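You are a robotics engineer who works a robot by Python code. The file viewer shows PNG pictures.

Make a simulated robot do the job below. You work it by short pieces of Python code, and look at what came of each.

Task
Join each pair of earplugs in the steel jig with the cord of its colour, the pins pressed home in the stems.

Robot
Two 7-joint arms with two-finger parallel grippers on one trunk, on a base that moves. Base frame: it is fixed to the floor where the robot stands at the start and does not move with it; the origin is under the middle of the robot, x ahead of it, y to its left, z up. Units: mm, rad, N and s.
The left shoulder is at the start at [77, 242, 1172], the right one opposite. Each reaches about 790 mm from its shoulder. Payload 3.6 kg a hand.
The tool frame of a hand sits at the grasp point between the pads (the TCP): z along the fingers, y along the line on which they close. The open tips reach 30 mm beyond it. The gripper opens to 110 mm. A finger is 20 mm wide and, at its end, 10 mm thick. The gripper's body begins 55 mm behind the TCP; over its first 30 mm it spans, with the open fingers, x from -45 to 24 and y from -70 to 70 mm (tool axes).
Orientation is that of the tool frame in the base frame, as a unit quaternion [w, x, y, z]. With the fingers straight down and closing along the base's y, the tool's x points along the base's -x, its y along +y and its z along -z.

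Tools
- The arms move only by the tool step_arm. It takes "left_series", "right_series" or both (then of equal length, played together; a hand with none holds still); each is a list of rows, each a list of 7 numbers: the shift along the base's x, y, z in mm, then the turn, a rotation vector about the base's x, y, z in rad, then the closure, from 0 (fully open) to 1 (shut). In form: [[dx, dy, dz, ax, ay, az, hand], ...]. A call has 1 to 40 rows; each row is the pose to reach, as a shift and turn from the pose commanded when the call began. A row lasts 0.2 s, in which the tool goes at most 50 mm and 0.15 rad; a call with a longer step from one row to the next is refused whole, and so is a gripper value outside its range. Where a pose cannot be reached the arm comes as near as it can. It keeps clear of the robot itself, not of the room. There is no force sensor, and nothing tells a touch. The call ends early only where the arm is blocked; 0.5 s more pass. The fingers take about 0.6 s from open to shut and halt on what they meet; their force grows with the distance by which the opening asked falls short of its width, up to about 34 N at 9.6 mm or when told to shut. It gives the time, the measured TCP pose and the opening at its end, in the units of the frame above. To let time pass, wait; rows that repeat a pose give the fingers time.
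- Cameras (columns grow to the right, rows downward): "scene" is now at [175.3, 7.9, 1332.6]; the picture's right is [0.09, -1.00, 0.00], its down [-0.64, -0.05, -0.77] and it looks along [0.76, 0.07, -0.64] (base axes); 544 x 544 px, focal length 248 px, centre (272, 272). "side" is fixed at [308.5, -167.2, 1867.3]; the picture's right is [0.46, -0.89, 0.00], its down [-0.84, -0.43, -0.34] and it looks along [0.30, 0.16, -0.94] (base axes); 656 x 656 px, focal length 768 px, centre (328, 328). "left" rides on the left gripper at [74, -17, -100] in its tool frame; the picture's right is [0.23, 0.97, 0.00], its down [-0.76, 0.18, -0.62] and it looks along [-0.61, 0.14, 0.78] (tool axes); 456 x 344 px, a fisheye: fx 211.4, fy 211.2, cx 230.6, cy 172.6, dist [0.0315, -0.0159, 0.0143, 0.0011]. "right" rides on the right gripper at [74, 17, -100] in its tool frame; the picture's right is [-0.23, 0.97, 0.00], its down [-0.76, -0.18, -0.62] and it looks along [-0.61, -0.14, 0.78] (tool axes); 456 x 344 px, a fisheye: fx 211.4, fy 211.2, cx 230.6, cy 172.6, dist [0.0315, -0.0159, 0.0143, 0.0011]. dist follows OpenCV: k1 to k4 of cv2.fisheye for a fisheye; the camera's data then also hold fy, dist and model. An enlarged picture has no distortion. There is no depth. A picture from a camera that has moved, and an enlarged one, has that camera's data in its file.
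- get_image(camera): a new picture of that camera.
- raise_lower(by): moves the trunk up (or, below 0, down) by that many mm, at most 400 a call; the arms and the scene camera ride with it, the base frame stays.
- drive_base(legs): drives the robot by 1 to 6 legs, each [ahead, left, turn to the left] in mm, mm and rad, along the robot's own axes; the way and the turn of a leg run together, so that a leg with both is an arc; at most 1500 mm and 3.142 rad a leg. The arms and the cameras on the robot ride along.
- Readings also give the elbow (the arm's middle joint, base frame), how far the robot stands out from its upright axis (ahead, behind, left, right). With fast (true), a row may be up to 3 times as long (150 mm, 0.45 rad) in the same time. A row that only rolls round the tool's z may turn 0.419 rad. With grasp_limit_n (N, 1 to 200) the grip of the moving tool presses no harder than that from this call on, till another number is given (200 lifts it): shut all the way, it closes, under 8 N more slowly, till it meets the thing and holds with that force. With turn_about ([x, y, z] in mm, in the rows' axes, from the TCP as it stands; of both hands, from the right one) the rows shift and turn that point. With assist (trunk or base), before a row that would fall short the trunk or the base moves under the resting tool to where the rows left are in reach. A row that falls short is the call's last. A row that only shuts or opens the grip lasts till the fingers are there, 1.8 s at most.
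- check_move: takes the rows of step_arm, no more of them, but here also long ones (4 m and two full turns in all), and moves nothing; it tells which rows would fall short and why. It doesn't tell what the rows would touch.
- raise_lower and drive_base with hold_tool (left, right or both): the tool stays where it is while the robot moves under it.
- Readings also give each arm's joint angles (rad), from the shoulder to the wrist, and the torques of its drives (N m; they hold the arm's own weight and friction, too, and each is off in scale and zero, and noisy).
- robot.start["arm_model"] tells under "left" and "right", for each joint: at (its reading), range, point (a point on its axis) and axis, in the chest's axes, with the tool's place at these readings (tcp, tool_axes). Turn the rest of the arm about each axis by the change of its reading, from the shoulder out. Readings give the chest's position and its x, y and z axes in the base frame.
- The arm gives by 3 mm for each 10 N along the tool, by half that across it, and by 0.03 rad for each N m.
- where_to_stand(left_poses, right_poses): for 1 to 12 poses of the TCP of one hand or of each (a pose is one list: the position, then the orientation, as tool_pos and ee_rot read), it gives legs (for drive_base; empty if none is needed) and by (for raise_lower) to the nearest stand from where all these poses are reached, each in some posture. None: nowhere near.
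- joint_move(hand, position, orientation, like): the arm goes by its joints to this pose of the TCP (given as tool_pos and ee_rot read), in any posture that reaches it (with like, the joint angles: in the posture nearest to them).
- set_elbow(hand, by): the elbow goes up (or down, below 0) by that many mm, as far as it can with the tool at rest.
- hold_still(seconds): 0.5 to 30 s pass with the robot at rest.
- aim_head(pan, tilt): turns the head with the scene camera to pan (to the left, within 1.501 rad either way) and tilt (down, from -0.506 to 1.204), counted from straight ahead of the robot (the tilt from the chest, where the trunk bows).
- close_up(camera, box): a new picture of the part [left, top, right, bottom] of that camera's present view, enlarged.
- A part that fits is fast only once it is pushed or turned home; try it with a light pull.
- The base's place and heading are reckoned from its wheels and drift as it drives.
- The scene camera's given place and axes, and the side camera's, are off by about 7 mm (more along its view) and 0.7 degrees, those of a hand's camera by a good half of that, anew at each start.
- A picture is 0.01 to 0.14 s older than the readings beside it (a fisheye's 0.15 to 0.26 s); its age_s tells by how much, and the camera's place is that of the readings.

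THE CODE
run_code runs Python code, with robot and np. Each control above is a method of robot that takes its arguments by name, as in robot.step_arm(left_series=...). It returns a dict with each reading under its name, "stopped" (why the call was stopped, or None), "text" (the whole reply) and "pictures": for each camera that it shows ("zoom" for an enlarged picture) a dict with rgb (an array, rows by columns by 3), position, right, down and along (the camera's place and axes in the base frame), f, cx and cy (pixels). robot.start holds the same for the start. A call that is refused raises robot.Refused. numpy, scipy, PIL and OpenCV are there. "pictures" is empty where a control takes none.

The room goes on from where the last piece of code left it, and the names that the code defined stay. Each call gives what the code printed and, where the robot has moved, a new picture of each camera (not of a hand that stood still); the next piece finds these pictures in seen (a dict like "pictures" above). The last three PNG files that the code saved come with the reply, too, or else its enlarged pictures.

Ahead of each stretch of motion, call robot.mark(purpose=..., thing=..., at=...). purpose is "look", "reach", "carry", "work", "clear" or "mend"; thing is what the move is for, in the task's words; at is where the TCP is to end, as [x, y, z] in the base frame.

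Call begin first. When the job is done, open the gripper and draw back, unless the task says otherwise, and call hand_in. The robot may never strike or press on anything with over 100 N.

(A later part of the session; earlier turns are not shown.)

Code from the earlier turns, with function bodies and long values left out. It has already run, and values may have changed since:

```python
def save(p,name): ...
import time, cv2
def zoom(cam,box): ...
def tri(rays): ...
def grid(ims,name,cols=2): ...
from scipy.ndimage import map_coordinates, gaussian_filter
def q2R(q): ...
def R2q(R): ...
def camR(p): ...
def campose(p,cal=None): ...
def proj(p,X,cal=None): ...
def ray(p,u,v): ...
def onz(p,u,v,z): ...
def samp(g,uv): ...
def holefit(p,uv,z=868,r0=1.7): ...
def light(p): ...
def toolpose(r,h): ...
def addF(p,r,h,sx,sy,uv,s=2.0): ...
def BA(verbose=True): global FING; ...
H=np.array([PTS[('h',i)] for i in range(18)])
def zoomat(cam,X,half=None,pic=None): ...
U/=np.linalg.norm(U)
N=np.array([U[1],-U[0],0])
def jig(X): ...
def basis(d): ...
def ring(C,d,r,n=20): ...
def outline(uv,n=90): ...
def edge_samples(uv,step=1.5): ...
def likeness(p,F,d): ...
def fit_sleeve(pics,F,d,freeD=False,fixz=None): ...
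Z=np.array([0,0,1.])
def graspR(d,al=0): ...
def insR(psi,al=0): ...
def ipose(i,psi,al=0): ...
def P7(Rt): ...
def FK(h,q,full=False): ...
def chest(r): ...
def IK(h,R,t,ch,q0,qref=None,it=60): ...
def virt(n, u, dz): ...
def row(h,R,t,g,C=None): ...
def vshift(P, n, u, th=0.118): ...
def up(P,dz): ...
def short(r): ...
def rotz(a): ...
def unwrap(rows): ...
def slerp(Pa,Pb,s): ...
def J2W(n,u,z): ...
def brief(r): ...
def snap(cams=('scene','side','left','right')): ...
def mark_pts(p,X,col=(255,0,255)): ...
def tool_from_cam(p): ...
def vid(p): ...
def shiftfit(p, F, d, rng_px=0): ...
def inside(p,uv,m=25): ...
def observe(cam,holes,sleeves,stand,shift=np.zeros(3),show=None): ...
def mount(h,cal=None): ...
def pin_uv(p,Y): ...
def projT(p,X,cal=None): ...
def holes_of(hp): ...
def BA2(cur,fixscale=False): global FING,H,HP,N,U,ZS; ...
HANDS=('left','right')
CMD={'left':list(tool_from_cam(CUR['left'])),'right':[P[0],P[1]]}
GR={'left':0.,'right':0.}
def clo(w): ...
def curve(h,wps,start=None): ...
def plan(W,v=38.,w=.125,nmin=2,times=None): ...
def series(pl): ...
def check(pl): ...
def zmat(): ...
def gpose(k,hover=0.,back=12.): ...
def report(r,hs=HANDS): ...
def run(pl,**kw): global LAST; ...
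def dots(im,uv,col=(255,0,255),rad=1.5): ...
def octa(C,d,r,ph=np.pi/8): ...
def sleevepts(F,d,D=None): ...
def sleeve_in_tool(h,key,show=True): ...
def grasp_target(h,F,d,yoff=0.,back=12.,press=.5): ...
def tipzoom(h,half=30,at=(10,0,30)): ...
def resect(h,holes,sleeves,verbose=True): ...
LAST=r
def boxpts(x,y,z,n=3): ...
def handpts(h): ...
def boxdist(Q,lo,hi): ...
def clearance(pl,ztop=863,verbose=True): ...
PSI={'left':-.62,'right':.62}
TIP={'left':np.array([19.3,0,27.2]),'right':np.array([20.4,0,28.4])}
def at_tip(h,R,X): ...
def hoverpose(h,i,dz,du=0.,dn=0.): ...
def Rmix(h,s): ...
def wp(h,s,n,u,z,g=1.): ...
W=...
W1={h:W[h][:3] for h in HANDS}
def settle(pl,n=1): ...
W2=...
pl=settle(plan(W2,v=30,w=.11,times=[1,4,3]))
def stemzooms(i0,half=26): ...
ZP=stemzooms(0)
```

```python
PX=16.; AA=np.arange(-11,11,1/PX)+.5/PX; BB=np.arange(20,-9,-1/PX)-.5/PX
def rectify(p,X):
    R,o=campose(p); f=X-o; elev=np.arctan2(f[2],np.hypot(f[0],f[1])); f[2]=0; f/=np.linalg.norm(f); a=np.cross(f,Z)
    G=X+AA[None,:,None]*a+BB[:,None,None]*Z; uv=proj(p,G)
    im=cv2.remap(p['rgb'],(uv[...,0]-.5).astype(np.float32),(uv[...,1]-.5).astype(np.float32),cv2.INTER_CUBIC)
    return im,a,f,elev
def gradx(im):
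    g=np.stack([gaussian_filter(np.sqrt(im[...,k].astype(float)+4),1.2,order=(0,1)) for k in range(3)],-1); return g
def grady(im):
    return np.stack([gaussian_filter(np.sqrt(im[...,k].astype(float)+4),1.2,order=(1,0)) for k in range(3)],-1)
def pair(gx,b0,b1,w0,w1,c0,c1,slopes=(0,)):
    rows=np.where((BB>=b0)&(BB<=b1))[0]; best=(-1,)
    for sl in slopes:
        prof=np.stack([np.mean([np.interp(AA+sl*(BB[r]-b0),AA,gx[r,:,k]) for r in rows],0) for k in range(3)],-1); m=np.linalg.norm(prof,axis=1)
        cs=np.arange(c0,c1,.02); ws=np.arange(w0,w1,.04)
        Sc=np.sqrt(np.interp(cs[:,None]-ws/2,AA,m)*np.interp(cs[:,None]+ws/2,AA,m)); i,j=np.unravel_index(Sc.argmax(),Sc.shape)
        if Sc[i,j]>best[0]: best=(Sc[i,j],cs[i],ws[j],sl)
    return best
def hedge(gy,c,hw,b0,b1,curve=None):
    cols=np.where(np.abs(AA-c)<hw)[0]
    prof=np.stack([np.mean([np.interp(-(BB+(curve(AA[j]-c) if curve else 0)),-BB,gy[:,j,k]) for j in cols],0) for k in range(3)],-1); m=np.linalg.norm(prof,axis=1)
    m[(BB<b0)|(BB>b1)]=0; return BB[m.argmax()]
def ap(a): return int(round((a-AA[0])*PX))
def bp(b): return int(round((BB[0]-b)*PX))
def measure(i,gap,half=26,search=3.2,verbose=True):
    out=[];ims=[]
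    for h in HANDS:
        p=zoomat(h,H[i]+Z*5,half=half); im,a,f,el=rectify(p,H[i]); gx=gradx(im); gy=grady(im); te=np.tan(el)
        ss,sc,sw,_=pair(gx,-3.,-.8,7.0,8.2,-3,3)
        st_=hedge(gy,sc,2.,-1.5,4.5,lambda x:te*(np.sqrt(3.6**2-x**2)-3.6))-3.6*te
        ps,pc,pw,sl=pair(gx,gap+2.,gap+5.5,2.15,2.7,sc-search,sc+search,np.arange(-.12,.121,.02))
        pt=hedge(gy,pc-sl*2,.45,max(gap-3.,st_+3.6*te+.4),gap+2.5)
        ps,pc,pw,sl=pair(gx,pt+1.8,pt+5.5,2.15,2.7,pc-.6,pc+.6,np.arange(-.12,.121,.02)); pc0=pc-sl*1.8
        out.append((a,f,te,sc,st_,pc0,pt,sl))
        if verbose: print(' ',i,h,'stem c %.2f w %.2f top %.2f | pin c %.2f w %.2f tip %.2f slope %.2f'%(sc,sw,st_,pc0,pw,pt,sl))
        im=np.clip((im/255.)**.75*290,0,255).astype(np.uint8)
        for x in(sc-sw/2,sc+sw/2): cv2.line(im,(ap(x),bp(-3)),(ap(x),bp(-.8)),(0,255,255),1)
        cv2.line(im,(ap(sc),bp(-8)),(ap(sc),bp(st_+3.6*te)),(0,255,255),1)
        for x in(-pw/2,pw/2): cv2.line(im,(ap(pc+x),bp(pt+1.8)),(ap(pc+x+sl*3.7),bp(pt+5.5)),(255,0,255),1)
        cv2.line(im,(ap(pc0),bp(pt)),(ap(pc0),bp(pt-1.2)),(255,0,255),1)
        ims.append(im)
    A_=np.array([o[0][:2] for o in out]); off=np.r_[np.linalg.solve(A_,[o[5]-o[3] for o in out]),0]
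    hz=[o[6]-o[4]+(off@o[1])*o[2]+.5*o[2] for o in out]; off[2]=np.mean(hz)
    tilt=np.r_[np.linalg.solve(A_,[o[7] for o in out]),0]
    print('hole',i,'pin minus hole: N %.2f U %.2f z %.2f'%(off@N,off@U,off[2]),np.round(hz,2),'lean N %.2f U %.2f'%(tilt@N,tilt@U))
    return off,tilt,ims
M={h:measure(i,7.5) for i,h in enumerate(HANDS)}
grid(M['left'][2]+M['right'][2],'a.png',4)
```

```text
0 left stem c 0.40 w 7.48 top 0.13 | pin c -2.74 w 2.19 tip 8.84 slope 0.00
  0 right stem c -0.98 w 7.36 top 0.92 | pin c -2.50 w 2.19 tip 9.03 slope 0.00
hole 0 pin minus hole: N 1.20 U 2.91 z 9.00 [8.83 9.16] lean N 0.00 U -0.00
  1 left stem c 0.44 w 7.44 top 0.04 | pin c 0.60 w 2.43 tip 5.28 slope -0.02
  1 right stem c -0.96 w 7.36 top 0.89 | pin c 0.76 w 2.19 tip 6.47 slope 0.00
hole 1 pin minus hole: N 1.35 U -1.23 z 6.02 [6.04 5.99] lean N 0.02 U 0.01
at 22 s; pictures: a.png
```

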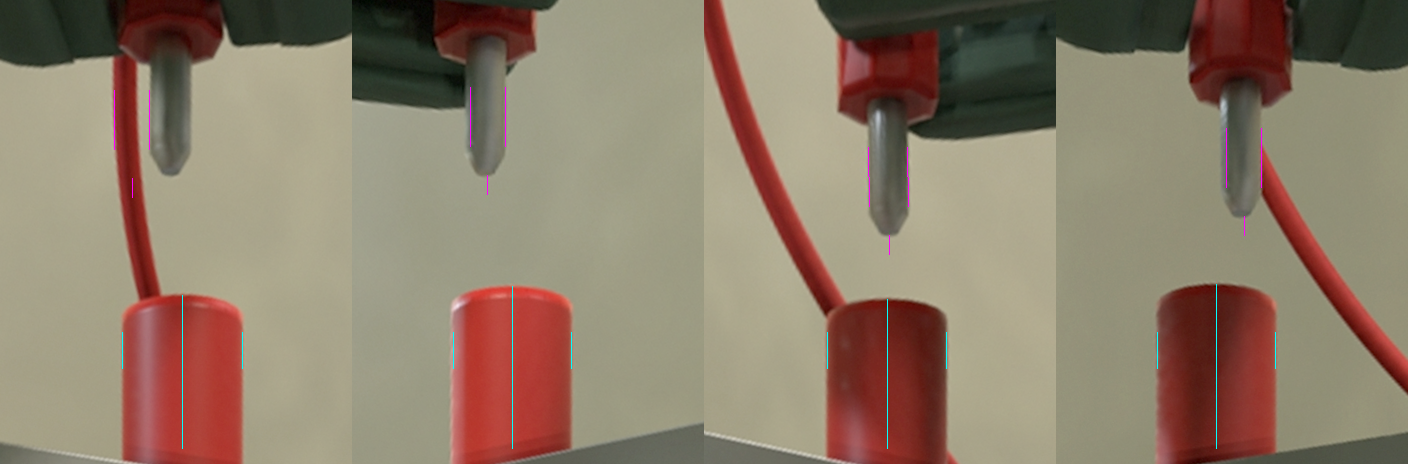

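```python
def pin_template(w=2.5,top=5.8):
    bs=np.arange(1.7,top,.2); P=[];Nn=[]
    for s in(-1,1):
        P+=[(s*w/2,b) for b in bs]; Nn+=[(s,0)]*len(bs)
        for b in(.4,.6,.8,1.0,1.2):
            P.append((s*(.62+(w/2-.62)*(b-.25)/1.15),b)); Nn.append((s*.88,-.48))
    P+=[(x,.0+.25*(x/.62)**2) for x in(-.4,-.3,-.2,-.1,0,.1,.2,.3,.4)]; Nn+=[(0,-1)]*9
    return np.array(P),np.array(Nn,float)
def findpin(im,gx,gy,c0,c1,b0,b1):
    P,Nn=pin_template(); I=np.array([(x,b) for x in(-.8,-.4,0,.4,.8) for b in np.arange(1.2,5.6,.6)])
    f=im.astype(float); chroma=(f.max(2)-f.min(2))/(f.max(2)+20)
    def S_(g,a,b): return map_coordinates(g,[(BB[0]-b)*PX,(a-AA[0])*PX],order=1,mode='nearest')
    def score(cs,bs,sl=0.):
        a=cs[:,None,None]+P[:,0]+sl*P[:,1]+0*bs[None,:,None]; b=bs[None,:,None]+P[:,1]+0*cs[:,None,None]
        m=np.sqrt(sum((S_(gx[...,k],a,b)*Nn[:,0]-S_(gy[...,k],a,b)*Nn[:,1])**2 for k in range(3)))
        m=np.log1p(m/.08)
        L=m[...,Nn[:,0]<0].mean(-1);Rr=m[...,Nn[:,0]>0].mean(-1);T=m[...,Nn[:,0]==0].mean(-1)
        a=cs[:,None,None]+I[:,0]+0*bs[None,:,None]; b=bs[None,:,None]+I[:,1]+0*cs[:,None,None]
        return (L*Rr)**.4*T**.2-3*np.maximum(0,S_(chroma,a,b)-.22).mean(-1)
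    cs=np.arange(c0,c1,.08);bs=np.arange(b0,b1,.1); Sc=score(cs,bs); i,j=np.unravel_index(Sc.argmax(),Sc.shape)
    cs=cs[i]+np.arange(-.3,.3,.025);bs=bs[j]+np.arange(-.2,.2,.05); best=(-9,)
    for sl in np.arange(-.1,.101,.02):
        Sc=score(cs,bs,sl); i,j=np.unravel_index(Sc.argmax(),Sc.shape)
        if Sc[i,j]>best[0]: best=(Sc[i,j],cs[i],bs[j],sl)
    return best
def measure(i,gap,half=26,search=3.5,verbose=True,cams=HANDS,man=None):
    out=[];ims=[]
    for h in cams:
        p=zoomat(h,H[i]+Z*5,half=half); im,a,f,el=rectify(p,H[i]); gx=gradx(im); gy=grady(im); te=np.tan(el)
        ss,sc,sw,_=pair(gx,-3.,-.8,7.25,7.65,-3,3)
        st_=hedge(gy,sc,2.,-.5,3.8,lambda x:te*(np.sqrt(3.6**2-x**2)-3.6))-3.6*te
        ps,pc,pt,sl=findpin(im,gx,gy,sc-search,sc+search,max(gap-3.5,st_+3.6*te+.1),gap+3.5)
        if man and h in man: pc,pt,sl=AA[0]+man[h][0]/PX,BB[0]-man[h][1]/PX,0
        out.append((a,f,te,sc,st_,pc,pt,sl))
        if verbose: print(' ',i,h,'stem c %.2f w %.2f top %.2f | pin c %.2f tip %.2f slope %.2f score %.2f'%(sc,sw,st_,pc,pt,sl,ps))
        im=np.clip((im/255.)**.75*290,0,255).astype(np.uint8)
        for x in(sc-sw/2,sc+sw/2): cv2.line(im,(ap(x),bp(-3)),(ap(x),bp(-.8)),(0,255,255),1)
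        cv2.line(im,(ap(sc),bp(-8)),(ap(sc),bp(st_+3.6*te)),(0,255,255),1)
        for x,b in pin_template()[0][::2]: cv2.circle(im,(ap(pc+x+sl*b),bp(pt+b)),0,(255,0,255),1)
        cv2.line(im,(ap(pc),bp(pt)),(ap(pc),bp(pt-1.)),(255,0,255),1)
        ims.append(im)
    A_=np.array([o[0][:2] for o in out]); off=np.r_[np.linalg.solve(A_,[o[5]-o[3] for o in out]),0]
    hz=[o[6]-o[4]+(off@o[1])*o[2]+.5*o[2] for o in out]; off[2]=np.mean(hz)
    tilt=np.r_[np.linalg.solve(A_,[o[7] for o in out]),0]
    print('hole',i,'pin minus hole: N %.2f U %.2f z %.2f'%(off@N,off@U,off[2]),np.round(hz,2),'lean N %.2f U %.2f'%(tilt@N,tilt@U))
    return off,tilt,ims
M={h:measure(i,7.5) for i,h in enumerate(HANDS)}
grid(M['left'][2]+M['right'][2],'a.png',4)
```

```text
0 left stem c 0.40 w 7.49 top 0.13 | pin c -0.35 tip 9.00 slope 0.00 score 2.59
  0 right stem c -1.00 w 7.33 top 0.92 | pin c -2.66 tip 9.00 slope 0.00 score 2.25
hole 0 pin minus hole: N -0.99 U 1.33 z 8.37 [8.49 8.26] lean N 0.00 U -0.00
  1 left stem c 0.44 w 7.45 top 0.04 | pin c 0.59 tip 5.25 slope -0.02 score 2.78
  1 right stem c -0.96 w 7.37 top 0.89 | pin c 0.58 tip 6.40 slope 0.00 score 2.15
hole 1 pin minus hole: N 1.20 U -1.11 z 5.92 [5.95 5.89] lean N 0.02 U 0.01
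at 22 s; pictures: a.png
```

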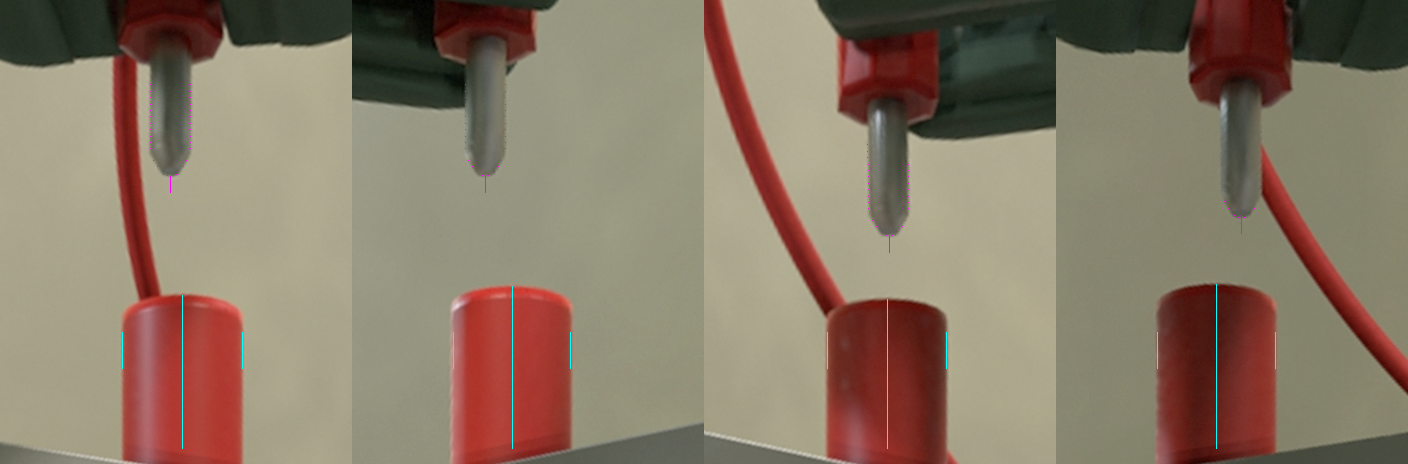

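```python
def shiftplan(D,fr=(.5,.9,1.,1.),g=None):
    return {h:[(CMD[h][0],CMD[h][1]+D[h]*f,GR[h] if g is None else g) for f in fr] for h in D}
D={h:Z*2.5-M[h][0] for h in HANDS}
r=run(shiftplan(D)); TQ0={h:np.array(r[h+'_joint torques']) for h in HANDS}; print(TQ0)
M={h:measure(i,2.5) for i,h in enumerate(HANDS)}
grid(M['left'][2]+M['right'][2],'a.png',4)
```

```text
rows 4 stopped None t 22.6
left cmd [-21.15 266.01 883.4 ] read-cmd [-2.23  1.36  2.2 ] cam-cmd [-1.45  1.57  0.97] rot mrad [-3. -2.  1.] w 5.2 q [-0.2   0.63  0.12  1.84  2.5  -0.66 -1.55] elb [-464.  376.  928.]
right cmd [-24.31 204.15 886.96] read-cmd [ 0.7  -0.69 -0.46] cam-cmd [ 1.43  0.71 -0.09] rot mrad [ 0.  2. -1.] w 5.1 q [ 0.71 -0.26 -1.43  1.19 -0.85 -0.91  1.86] elb [-246. -188.  925.]
{'left': array([ 5.11,  5.37,  5.6 ,  5.24,  0.6 ,  0.16, -0.08]), 'right': array([10.02, -9.88,  2.62,  5.6 , -0.64, -0.28,  0.02])}
  0 left stem c 0.58 w 7.49 top 0.09 | pin c 0.07 tip 2.76 slope 0.00 score 2.49
  0 right stem c -0.60 w 7.25 top -0.17 | pin c -0.87 tip 2.44 slope -0.02 score 2.05
hole 0 pin minus hole: N 0.18 U 0.49 z 2.91 [2.86 2.95] lean N -0.02 U 0.01
  1 left stem c 0.72 w 7.49 top 0.02 | pin c 0.66 tip 3.16 slope -0.02 score 2.89
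  1 right stem c -0.84 w 7.25 top -0.28 | pin c -1.40 tip 2.61 slope 0.00 score 2.03
hole 1 pin minus hole: N -0.43 U 0.41 z 3.05 [3.1 3. ] lean N 0.02 U 0.01
at 23 s; pictures: scene, right, left, side, a.png
```

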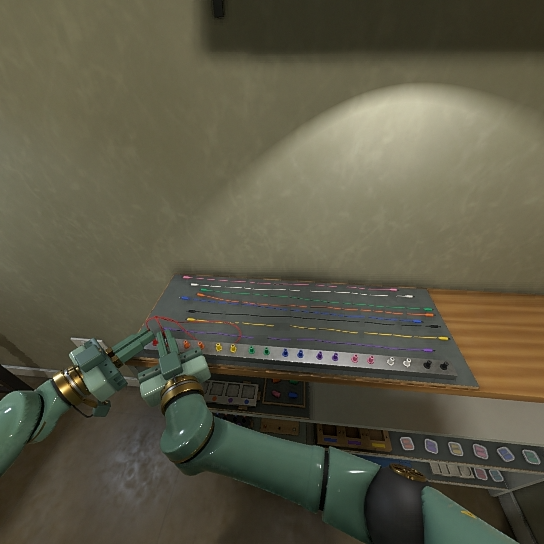

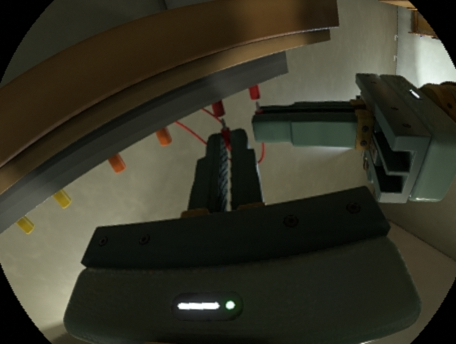

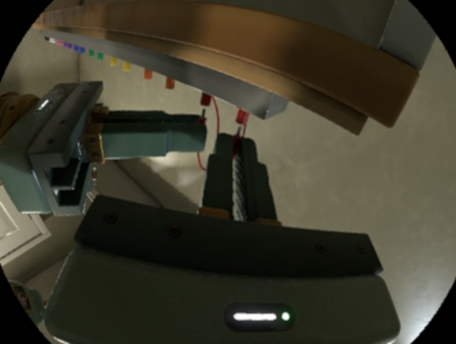

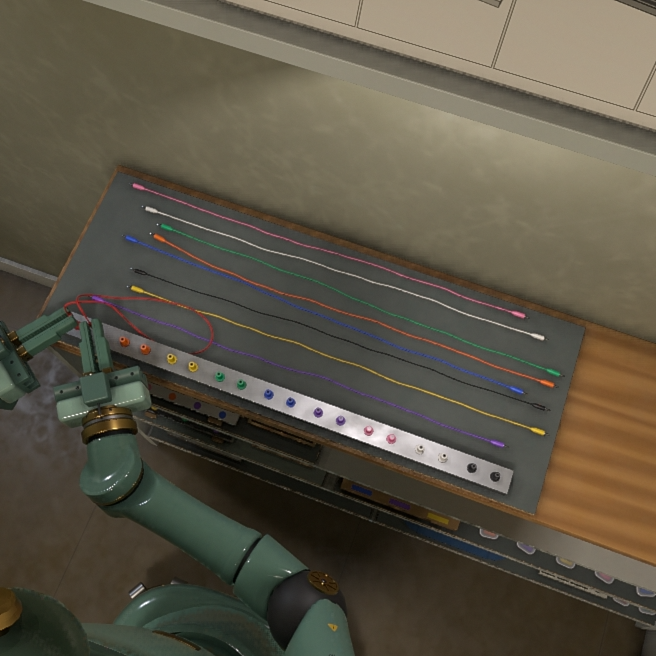

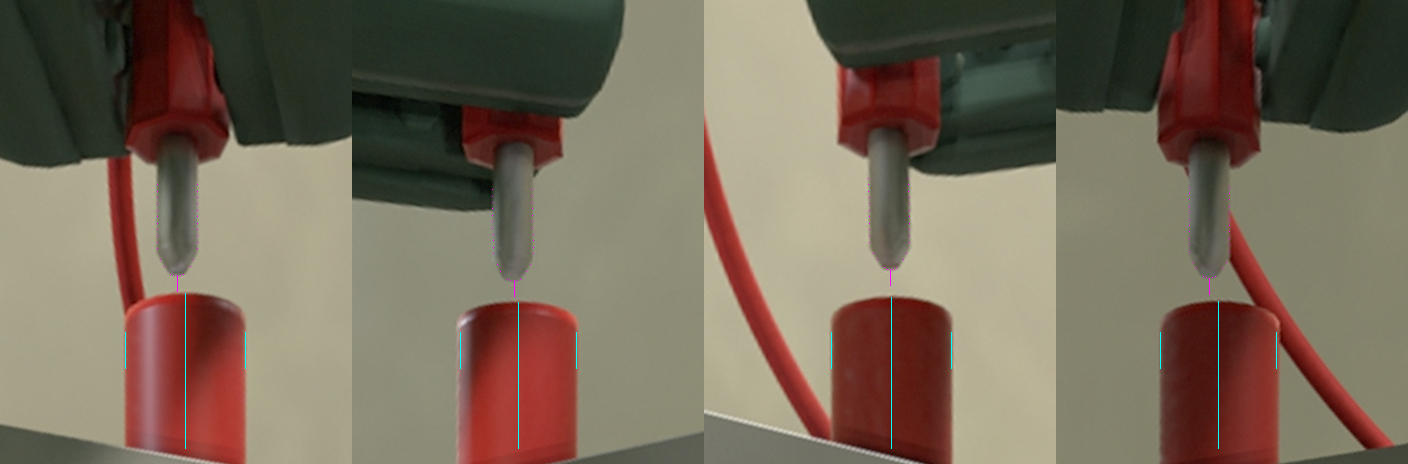

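```python
robot.mark(purpose='work',thing='red pins into the red stems',at=[float(a) for a in CMD['left'][1]-Z*11])
def feedplan(M,depths,gain=.9):
    pl={}
    for h in M:
        off=M[h][0]; lat=-np.r_[off[:2],0]*gain
        pl[h]=[(CMD[h][0],CMD[h][1]+lat+Z*(-off[2]-d),GR[h]) for d in depths]
    return pl
def view(i0,name='a.png',half=26):
    ims=[]
    for i in(i0,i0+1):
        for h in HANDS:
            im=rectify(zoomat(h,H[i]+Z*5,half=half),H[i])[0]; ims.append(np.clip((im/255.)**.75*290,0,255).astype(np.uint8))
    grid(ims,name,4); return ims
r=run(feedplan(M,[-2,0,2,4,4.5,4.5]))
for h in HANDS: print(h,np.array(r[h+'_joint torques'])-TQ0[h])
_=view(0)
```

```text
rows 6 stopped None t 23.9
left cmd [-21.31 265.58 876.  ] read-cmd [-1.79  1.57  2.6 ] cam-cmd [-0.95  0.7   1.68] rot mrad [-6. -9.  6.] w 5.2 q [-0.19  0.61  0.12  1.82  2.5  -0.68 -1.56] elb [-465.  372.  924.]
right cmd [-23.92 203.78 879.41] read-cmd [0.11 0.61 1.99] cam-cmd [ 0.79 -0.33  1.46] rot mrad [ 2. -2.  1.] w 5.1 q [ 0.71 -0.26 -1.44  1.16 -0.89 -0.9   1.9 ] elb [-243. -186.  923.]
left [-2.29 -0.59 -1.89 -0.77 -0.47 -0.14  0.  ]
right [-1.8   2.2  -0.42 -1.62  0.65  0.2  -0.05]
at 24 s; pictures: scene, right, left, side, a.png
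```

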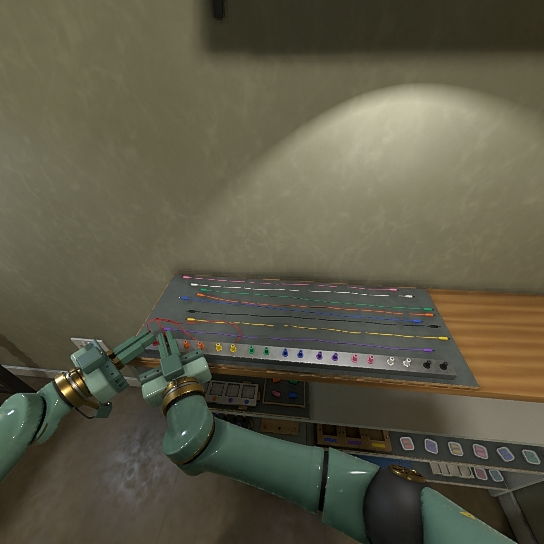

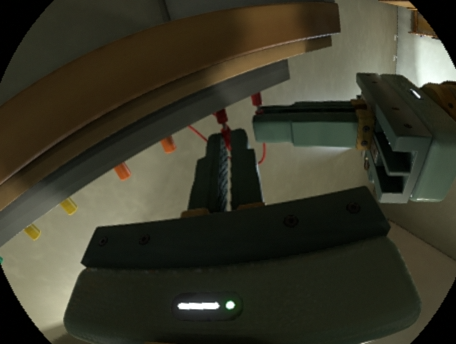

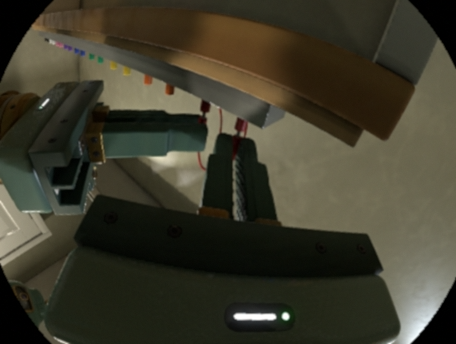

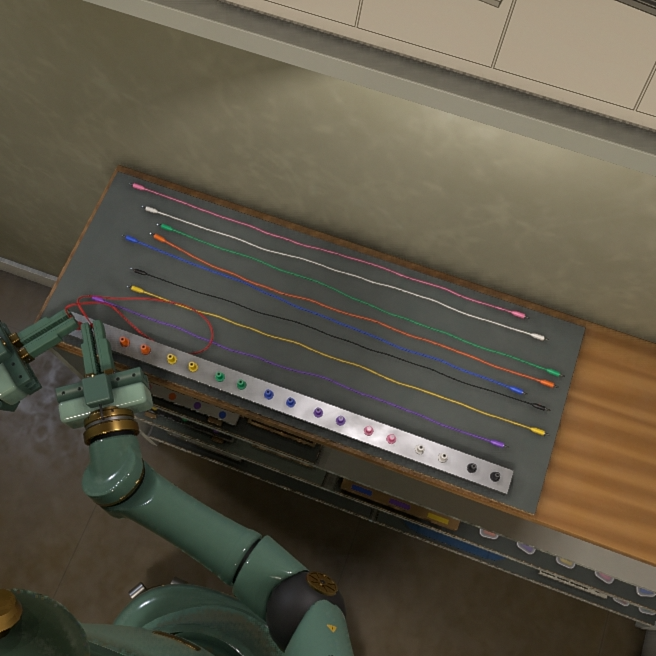

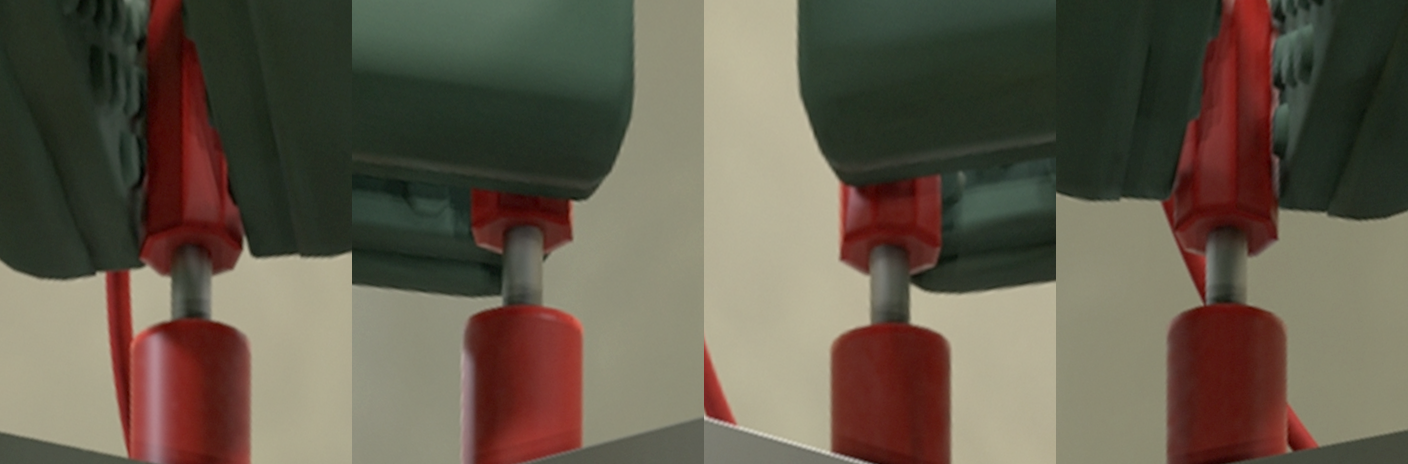

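```python
def force(r,h,tq0):
    q=np.array(r[h+'_joint angles']); Rc,tc=chest(r); Rq,tq,ax,pt=FK(h,q,True); tip=tq+Rq@TIP[h]
    J=np.cross(ax,tip-pt)@Rc.T/1000
    d=np.array(r[h+'_joint torques'])-tq0; w=np.array([1,1,1,1,3,3,3.])
    F=-np.linalg.lstsq(J*w[:,None],d*w,rcond=None)[0]; return np.array([F@N,F@U,F[2]]).round(1)
print('force on hand',[force(LAST,h,TQ0[h]) for h in HANDS])
r=run(shiftplan({h:-Z*6 for h in HANDS},(.35,.7,1,1)))
print('force on hand',[force(r,h,TQ0[h]) for h in HANDS])
_=view(0)
```

```text
force on hand [array([0.7, 1.4, 4.2]), array([0. , 0.6, 4.3])]
rows 4 stopped None t 24.8
left cmd [-21.31 265.58 870.  ] read-cmd [-1.02  1.27  2.8 ] cam-cmd [-0.54  1.67  2.56] rot mrad [-2. -9.  6.] w 5.2 q [-0.19  0.6   0.12  1.8   2.5  -0.69 -1.57] elb [-464.  368.  923.]
right cmd [-23.92 203.78 873.41] read-cmd [0.67 0.25 2.69] cam-cmd [0.23 0.24 2.15] rot mrad [ 2. -6. -2.] w 5.1 q [ 0.71 -0.27 -1.44  1.14 -0.91 -0.9   1.93] elb [-245. -181.  925.]
force on hand [array([-0.9,  3.1,  5.5]), array([ 0.5, -0.7,  5.3])]
at 25 s; pictures: scene, right, left, side, a.png
```

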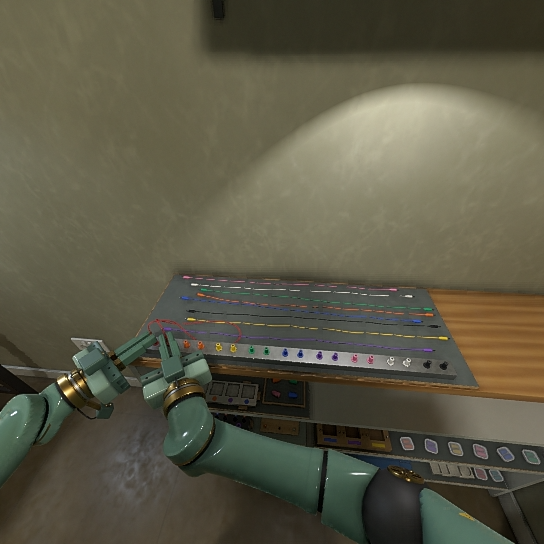

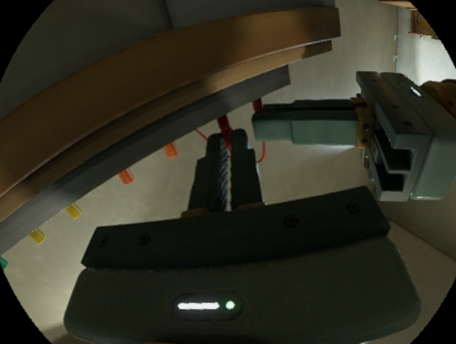

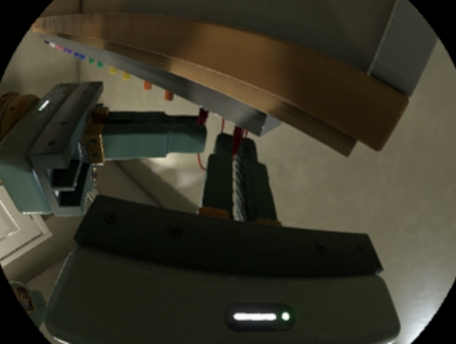

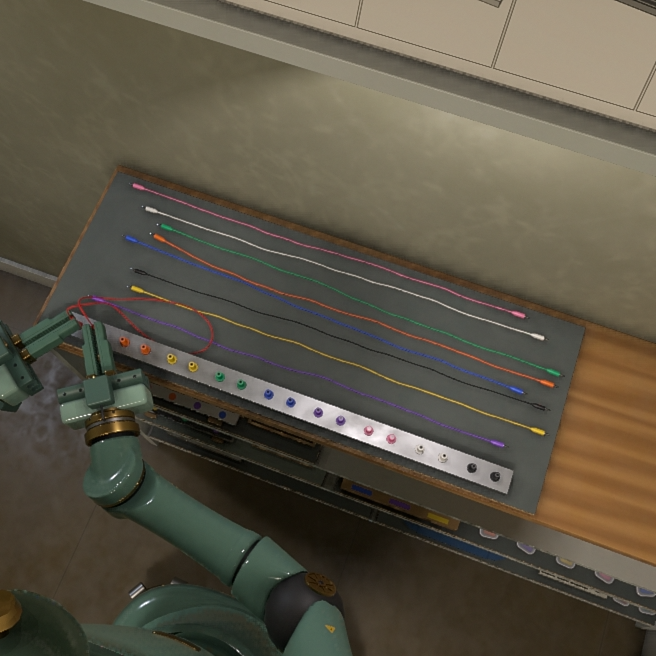

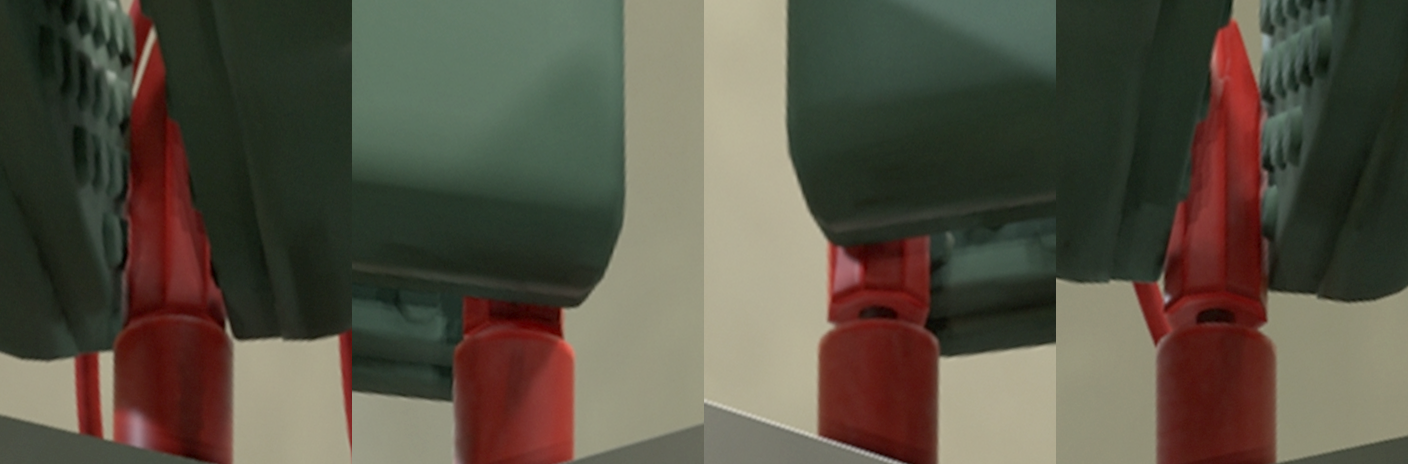

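```python
r=run(shiftplan({'left':-Z*2.5,'right':-Z*4.},(.5,1,1)))
print('force on hand',[force(r,h,TQ0[h]) for h in HANDS])
_=view(0)
```

```text
rows 3 stopped None t 25.5
left cmd [-21.31 265.58 867.5 ] read-cmd [-0.31  1.29  5.3 ] cam-cmd [-2.15  1.45  4.48] rot mrad [ -3. -17.   2.] w 5.2 q [-0.18  0.59  0.12  1.79  2.51 -0.71 -1.58] elb [-461.  367.  918.]
right cmd [-23.92 203.78 869.41] read-cmd [-0.46 -0.83  5.19] cam-cmd [-0.64  0.06  5.21] rot mrad [  9. -11.  -1.] w 5.1 q [ 0.73 -0.27 -1.47  1.13 -0.91 -0.92  1.97] elb [-238. -184.  929.]
force on hand [array([-2.3,  2.9, 11.2]), array([ 0.4, -0.1, 10.6])]
at 26 s; pictures: scene, right, left, side, a.png
```

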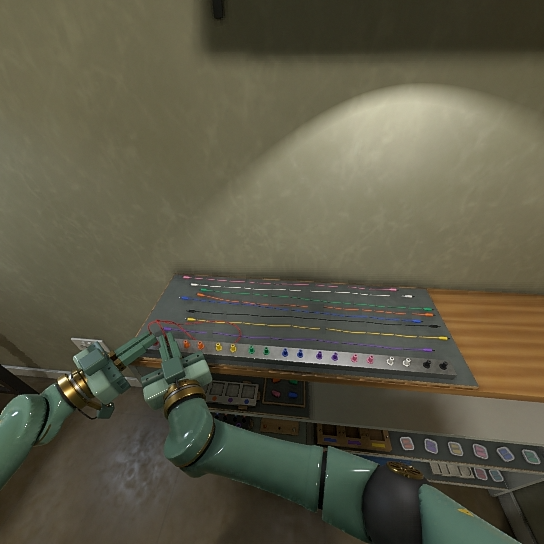

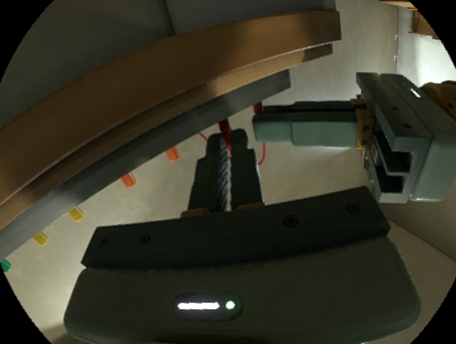

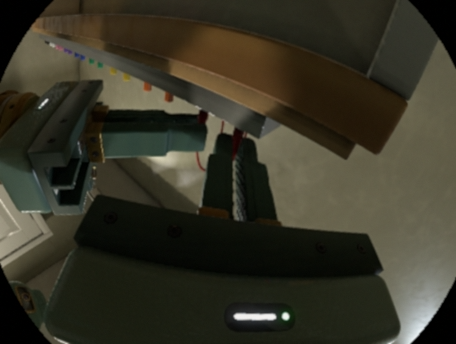

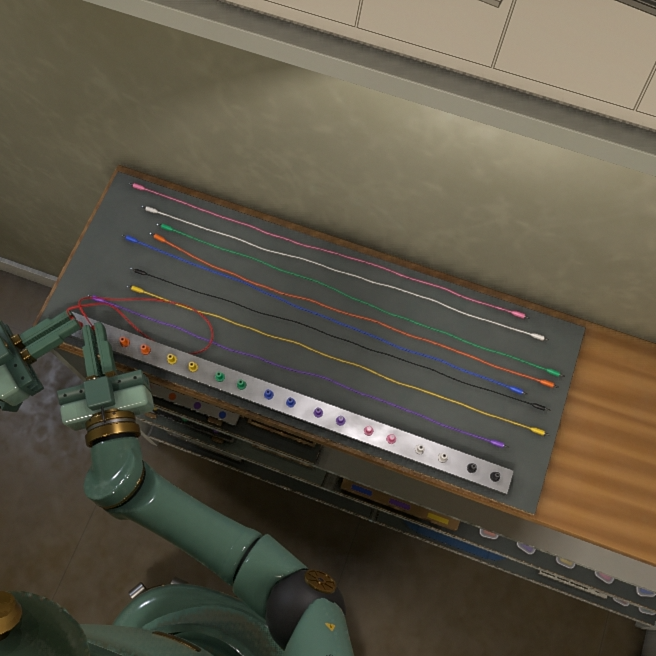

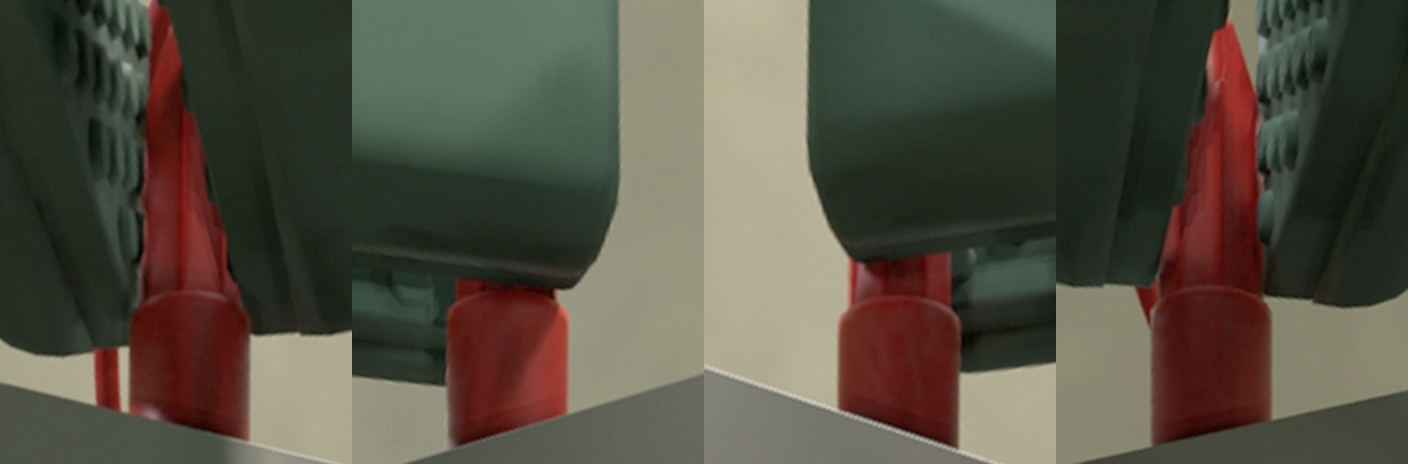

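```python
r=run(shiftplan({'left':Z*6.8,'right':Z*6.8},(.4,.8,1,1)))
print('force on hand',[force(r,h,TQ0[h]) for h in HANDS])
ims=view(0)
grid([zoomat('scene',H[0]-U*16,half=16)['rgb'],zoomat('side',H[0]-U*16,half=30)['rgb']],'b.png')
```

```text
rows 4 stopped None t 26.4
left cmd [-21.31 265.58 874.3 ] read-cmd [-0.02  2.06 -1.3 ] cam-cmd [-1.5   1.19 -0.83] rot mrad [0. 0. 2.] w 5.2 q [-0.19  0.61  0.12  1.81  2.49 -0.68 -1.55] elb [-463.  370.  924.]
right cmd [-23.92 203.78 876.21] read-cmd [-0.66  0.   -1.01] cam-cmd [-1.23  0.06 -1.15] rot mrad [-3.  3. -0.] w 5.1 q [ 0.72 -0.26 -1.46  1.15 -0.87 -0.92  1.92] elb [-242. -186.  926.]
force on hand [array([ 2.5, -2. , -4.2]), array([-0.6,  0.5, -0.6])]
at 26 s; pictures: scene, right, left, side, a.png, b.png
```

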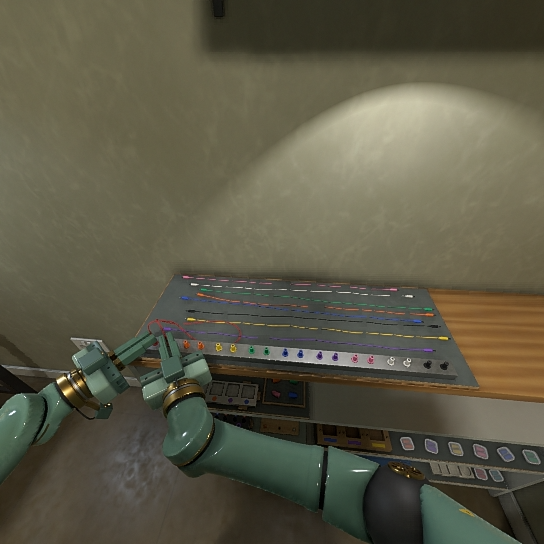

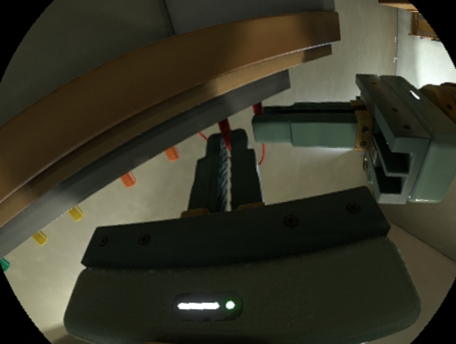

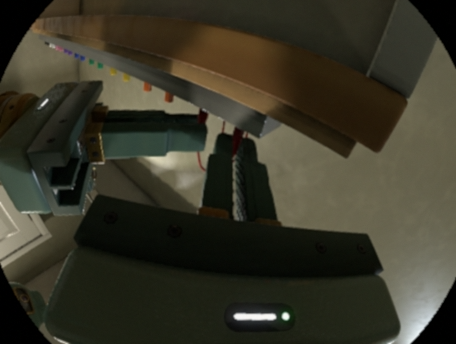

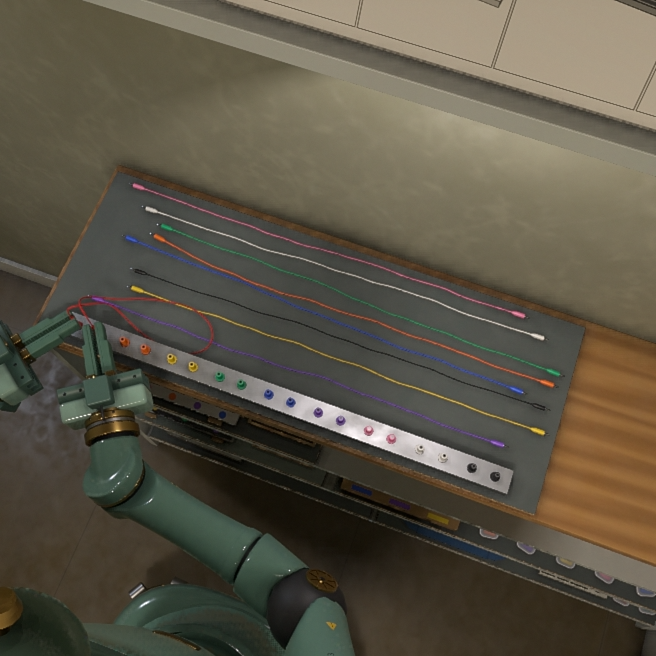

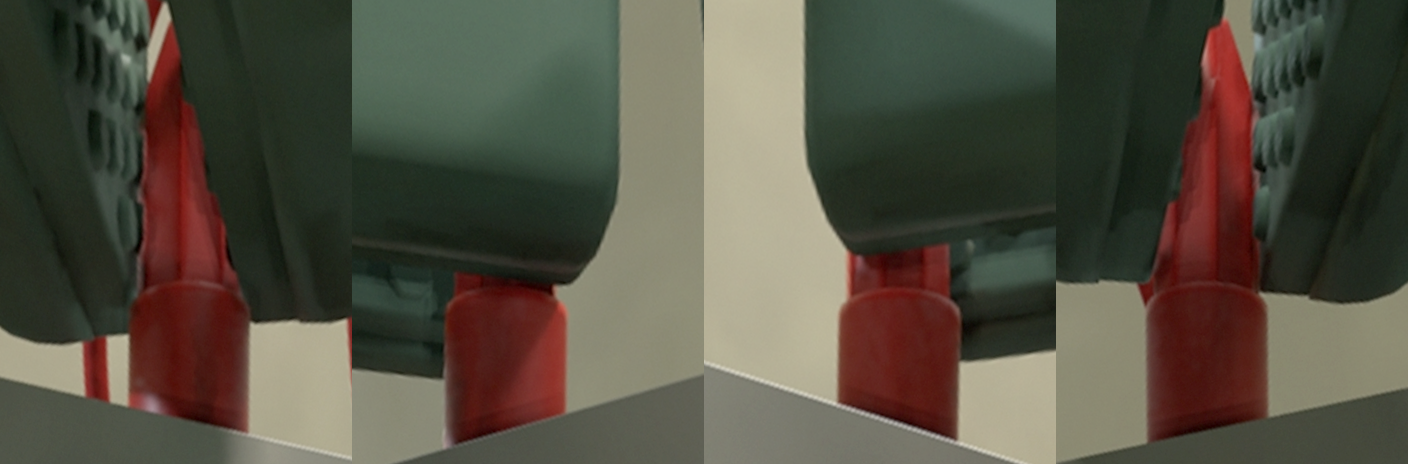

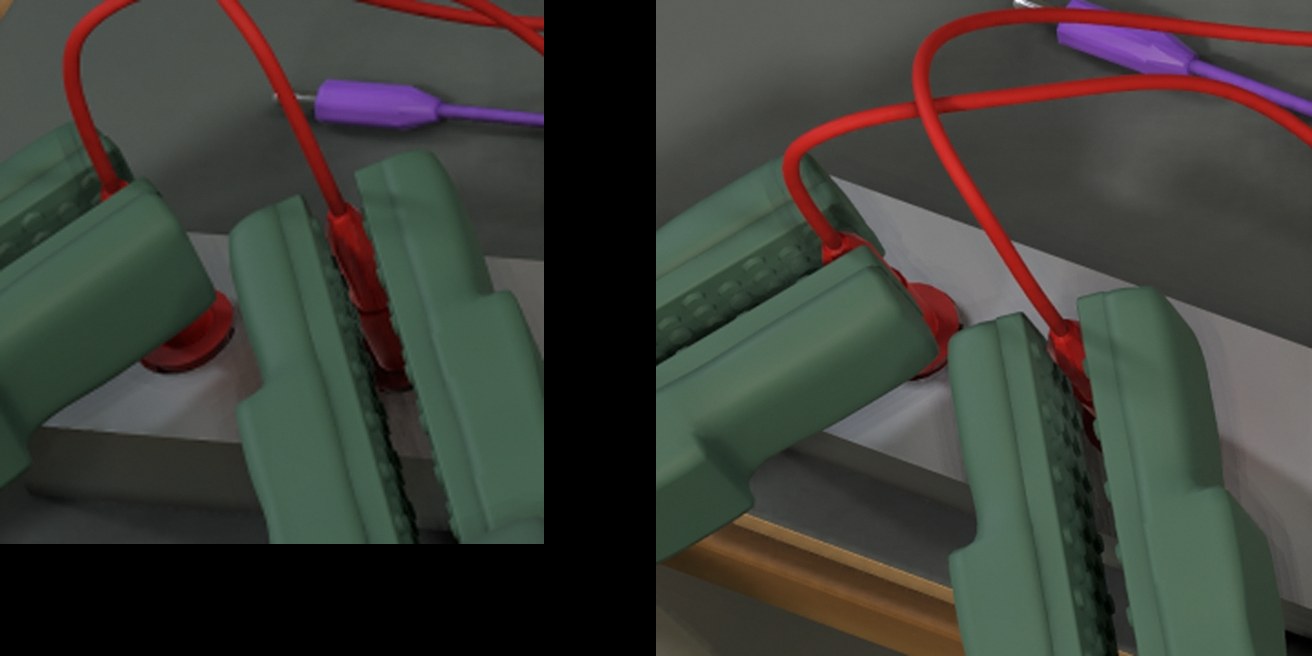

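```python
r=run(shiftplan({'left':Z*1.2,'right':Z*2.6},(.6,1,1)))
print('force on hand',[force(r,h,TQ0[h]) for h in HANDS])
ims=view(0)
```

```text
rows 3 stopped None t 27.1
left cmd [-21.31 265.58 875.5 ] read-cmd [-1.93  1.28 -0.8 ] cam-cmd [-1.39  0.73 -0.21] rot mrad [ 1. -0.  2.] w 5.2 q [-0.19  0.61  0.12  1.81  2.49 -0.68 -1.55] elb [-463.  372.  925.]
right cmd [-23.92 203.78 878.81] read-cmd [ 0.04  0.02 -3.61] cam-cmd [ 0.27  0.   -2.87] rot mrad [-7.  5.  1.] w 5.1 q [ 0.72 -0.26 -1.46  1.16 -0.85 -0.92  1.91] elb [-242. -186.  926.]
force on hand [array([ 2. , -1.8, -5.8]), array([-3.6, -1.3, -5.5])]
at 27 s; pictures: scene, right, left, side, a.png
```

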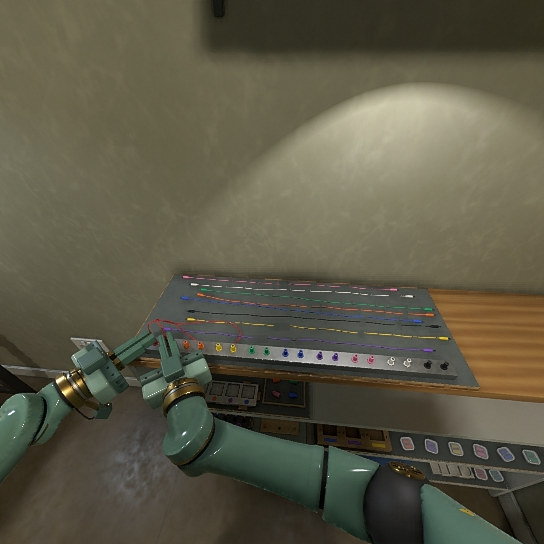

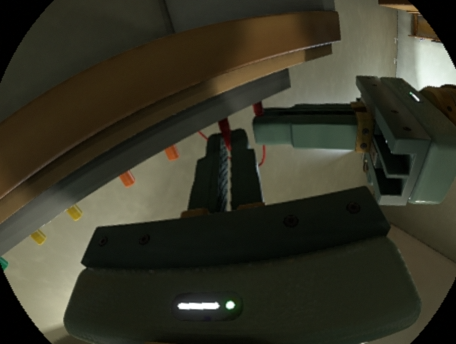

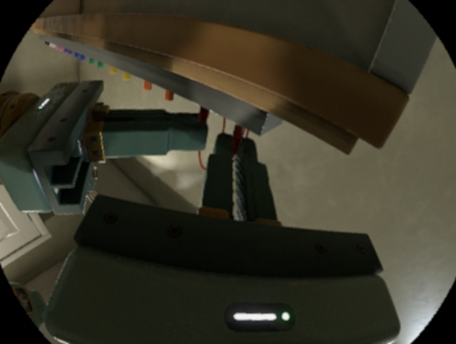

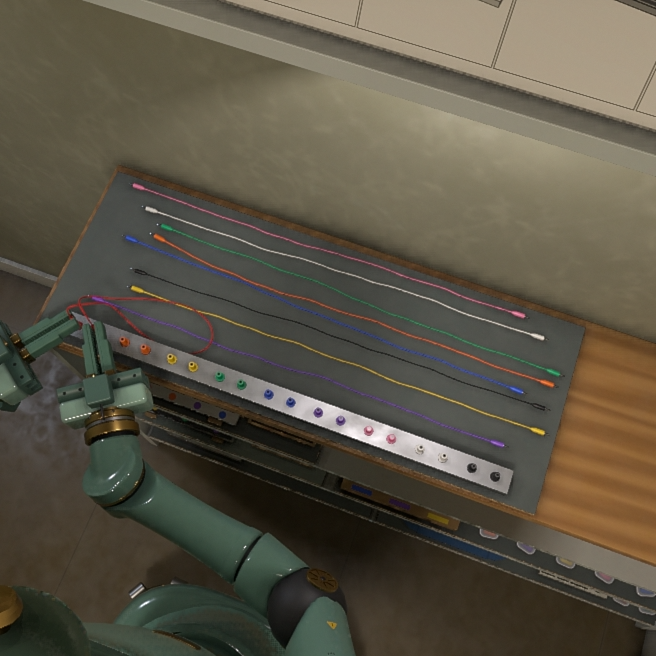

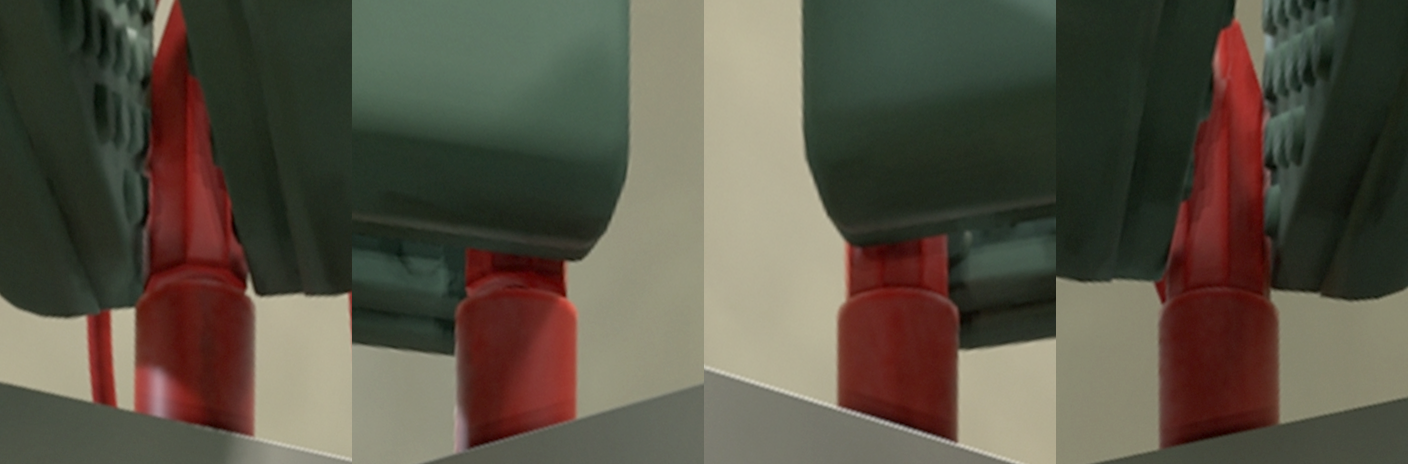

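```python
robot.mark(purpose='mend',thing='left red pin pressed home again',at=[float(a) for a in CMD['left'][1]-Z*10])
r=run(shiftplan({'left':-Z*10.5,'right':Z*1.5},(.35,.7,1,1)))
print('force on hand',[force(r,h,TQ0[h]) for h in HANDS])
ims=view(0)
```

```text
rows 4 stopped None t 28.0
left cmd [-21.31 265.58 865.  ] read-cmd [-1.4   0.62  8.1 ] cam-cmd [-1.2   0.19  7.65] rot mrad [ -6. -22.   3.] w 5.2 q [-0.18  0.58  0.13  1.78  2.51 -0.72 -1.58] elb [-461.  365.  918.]
right cmd [-23.92 203.78 880.31] read-cmd [ 0.37 -0.63 -1.91] cam-cmd [ 0.95 -1.11 -0.85] rot mrad [-4.  3. -1.] w 5.1 q [ 0.73 -0.26 -1.46  1.16 -0.85 -0.92  1.91] elb [-239. -185.  924.]
force on hand [array([-0.9,  2. , 12.7]), array([ 0.5, -0.6, -5. ])]
at 28 s; pictures: scene, right, left, side, a.png
```

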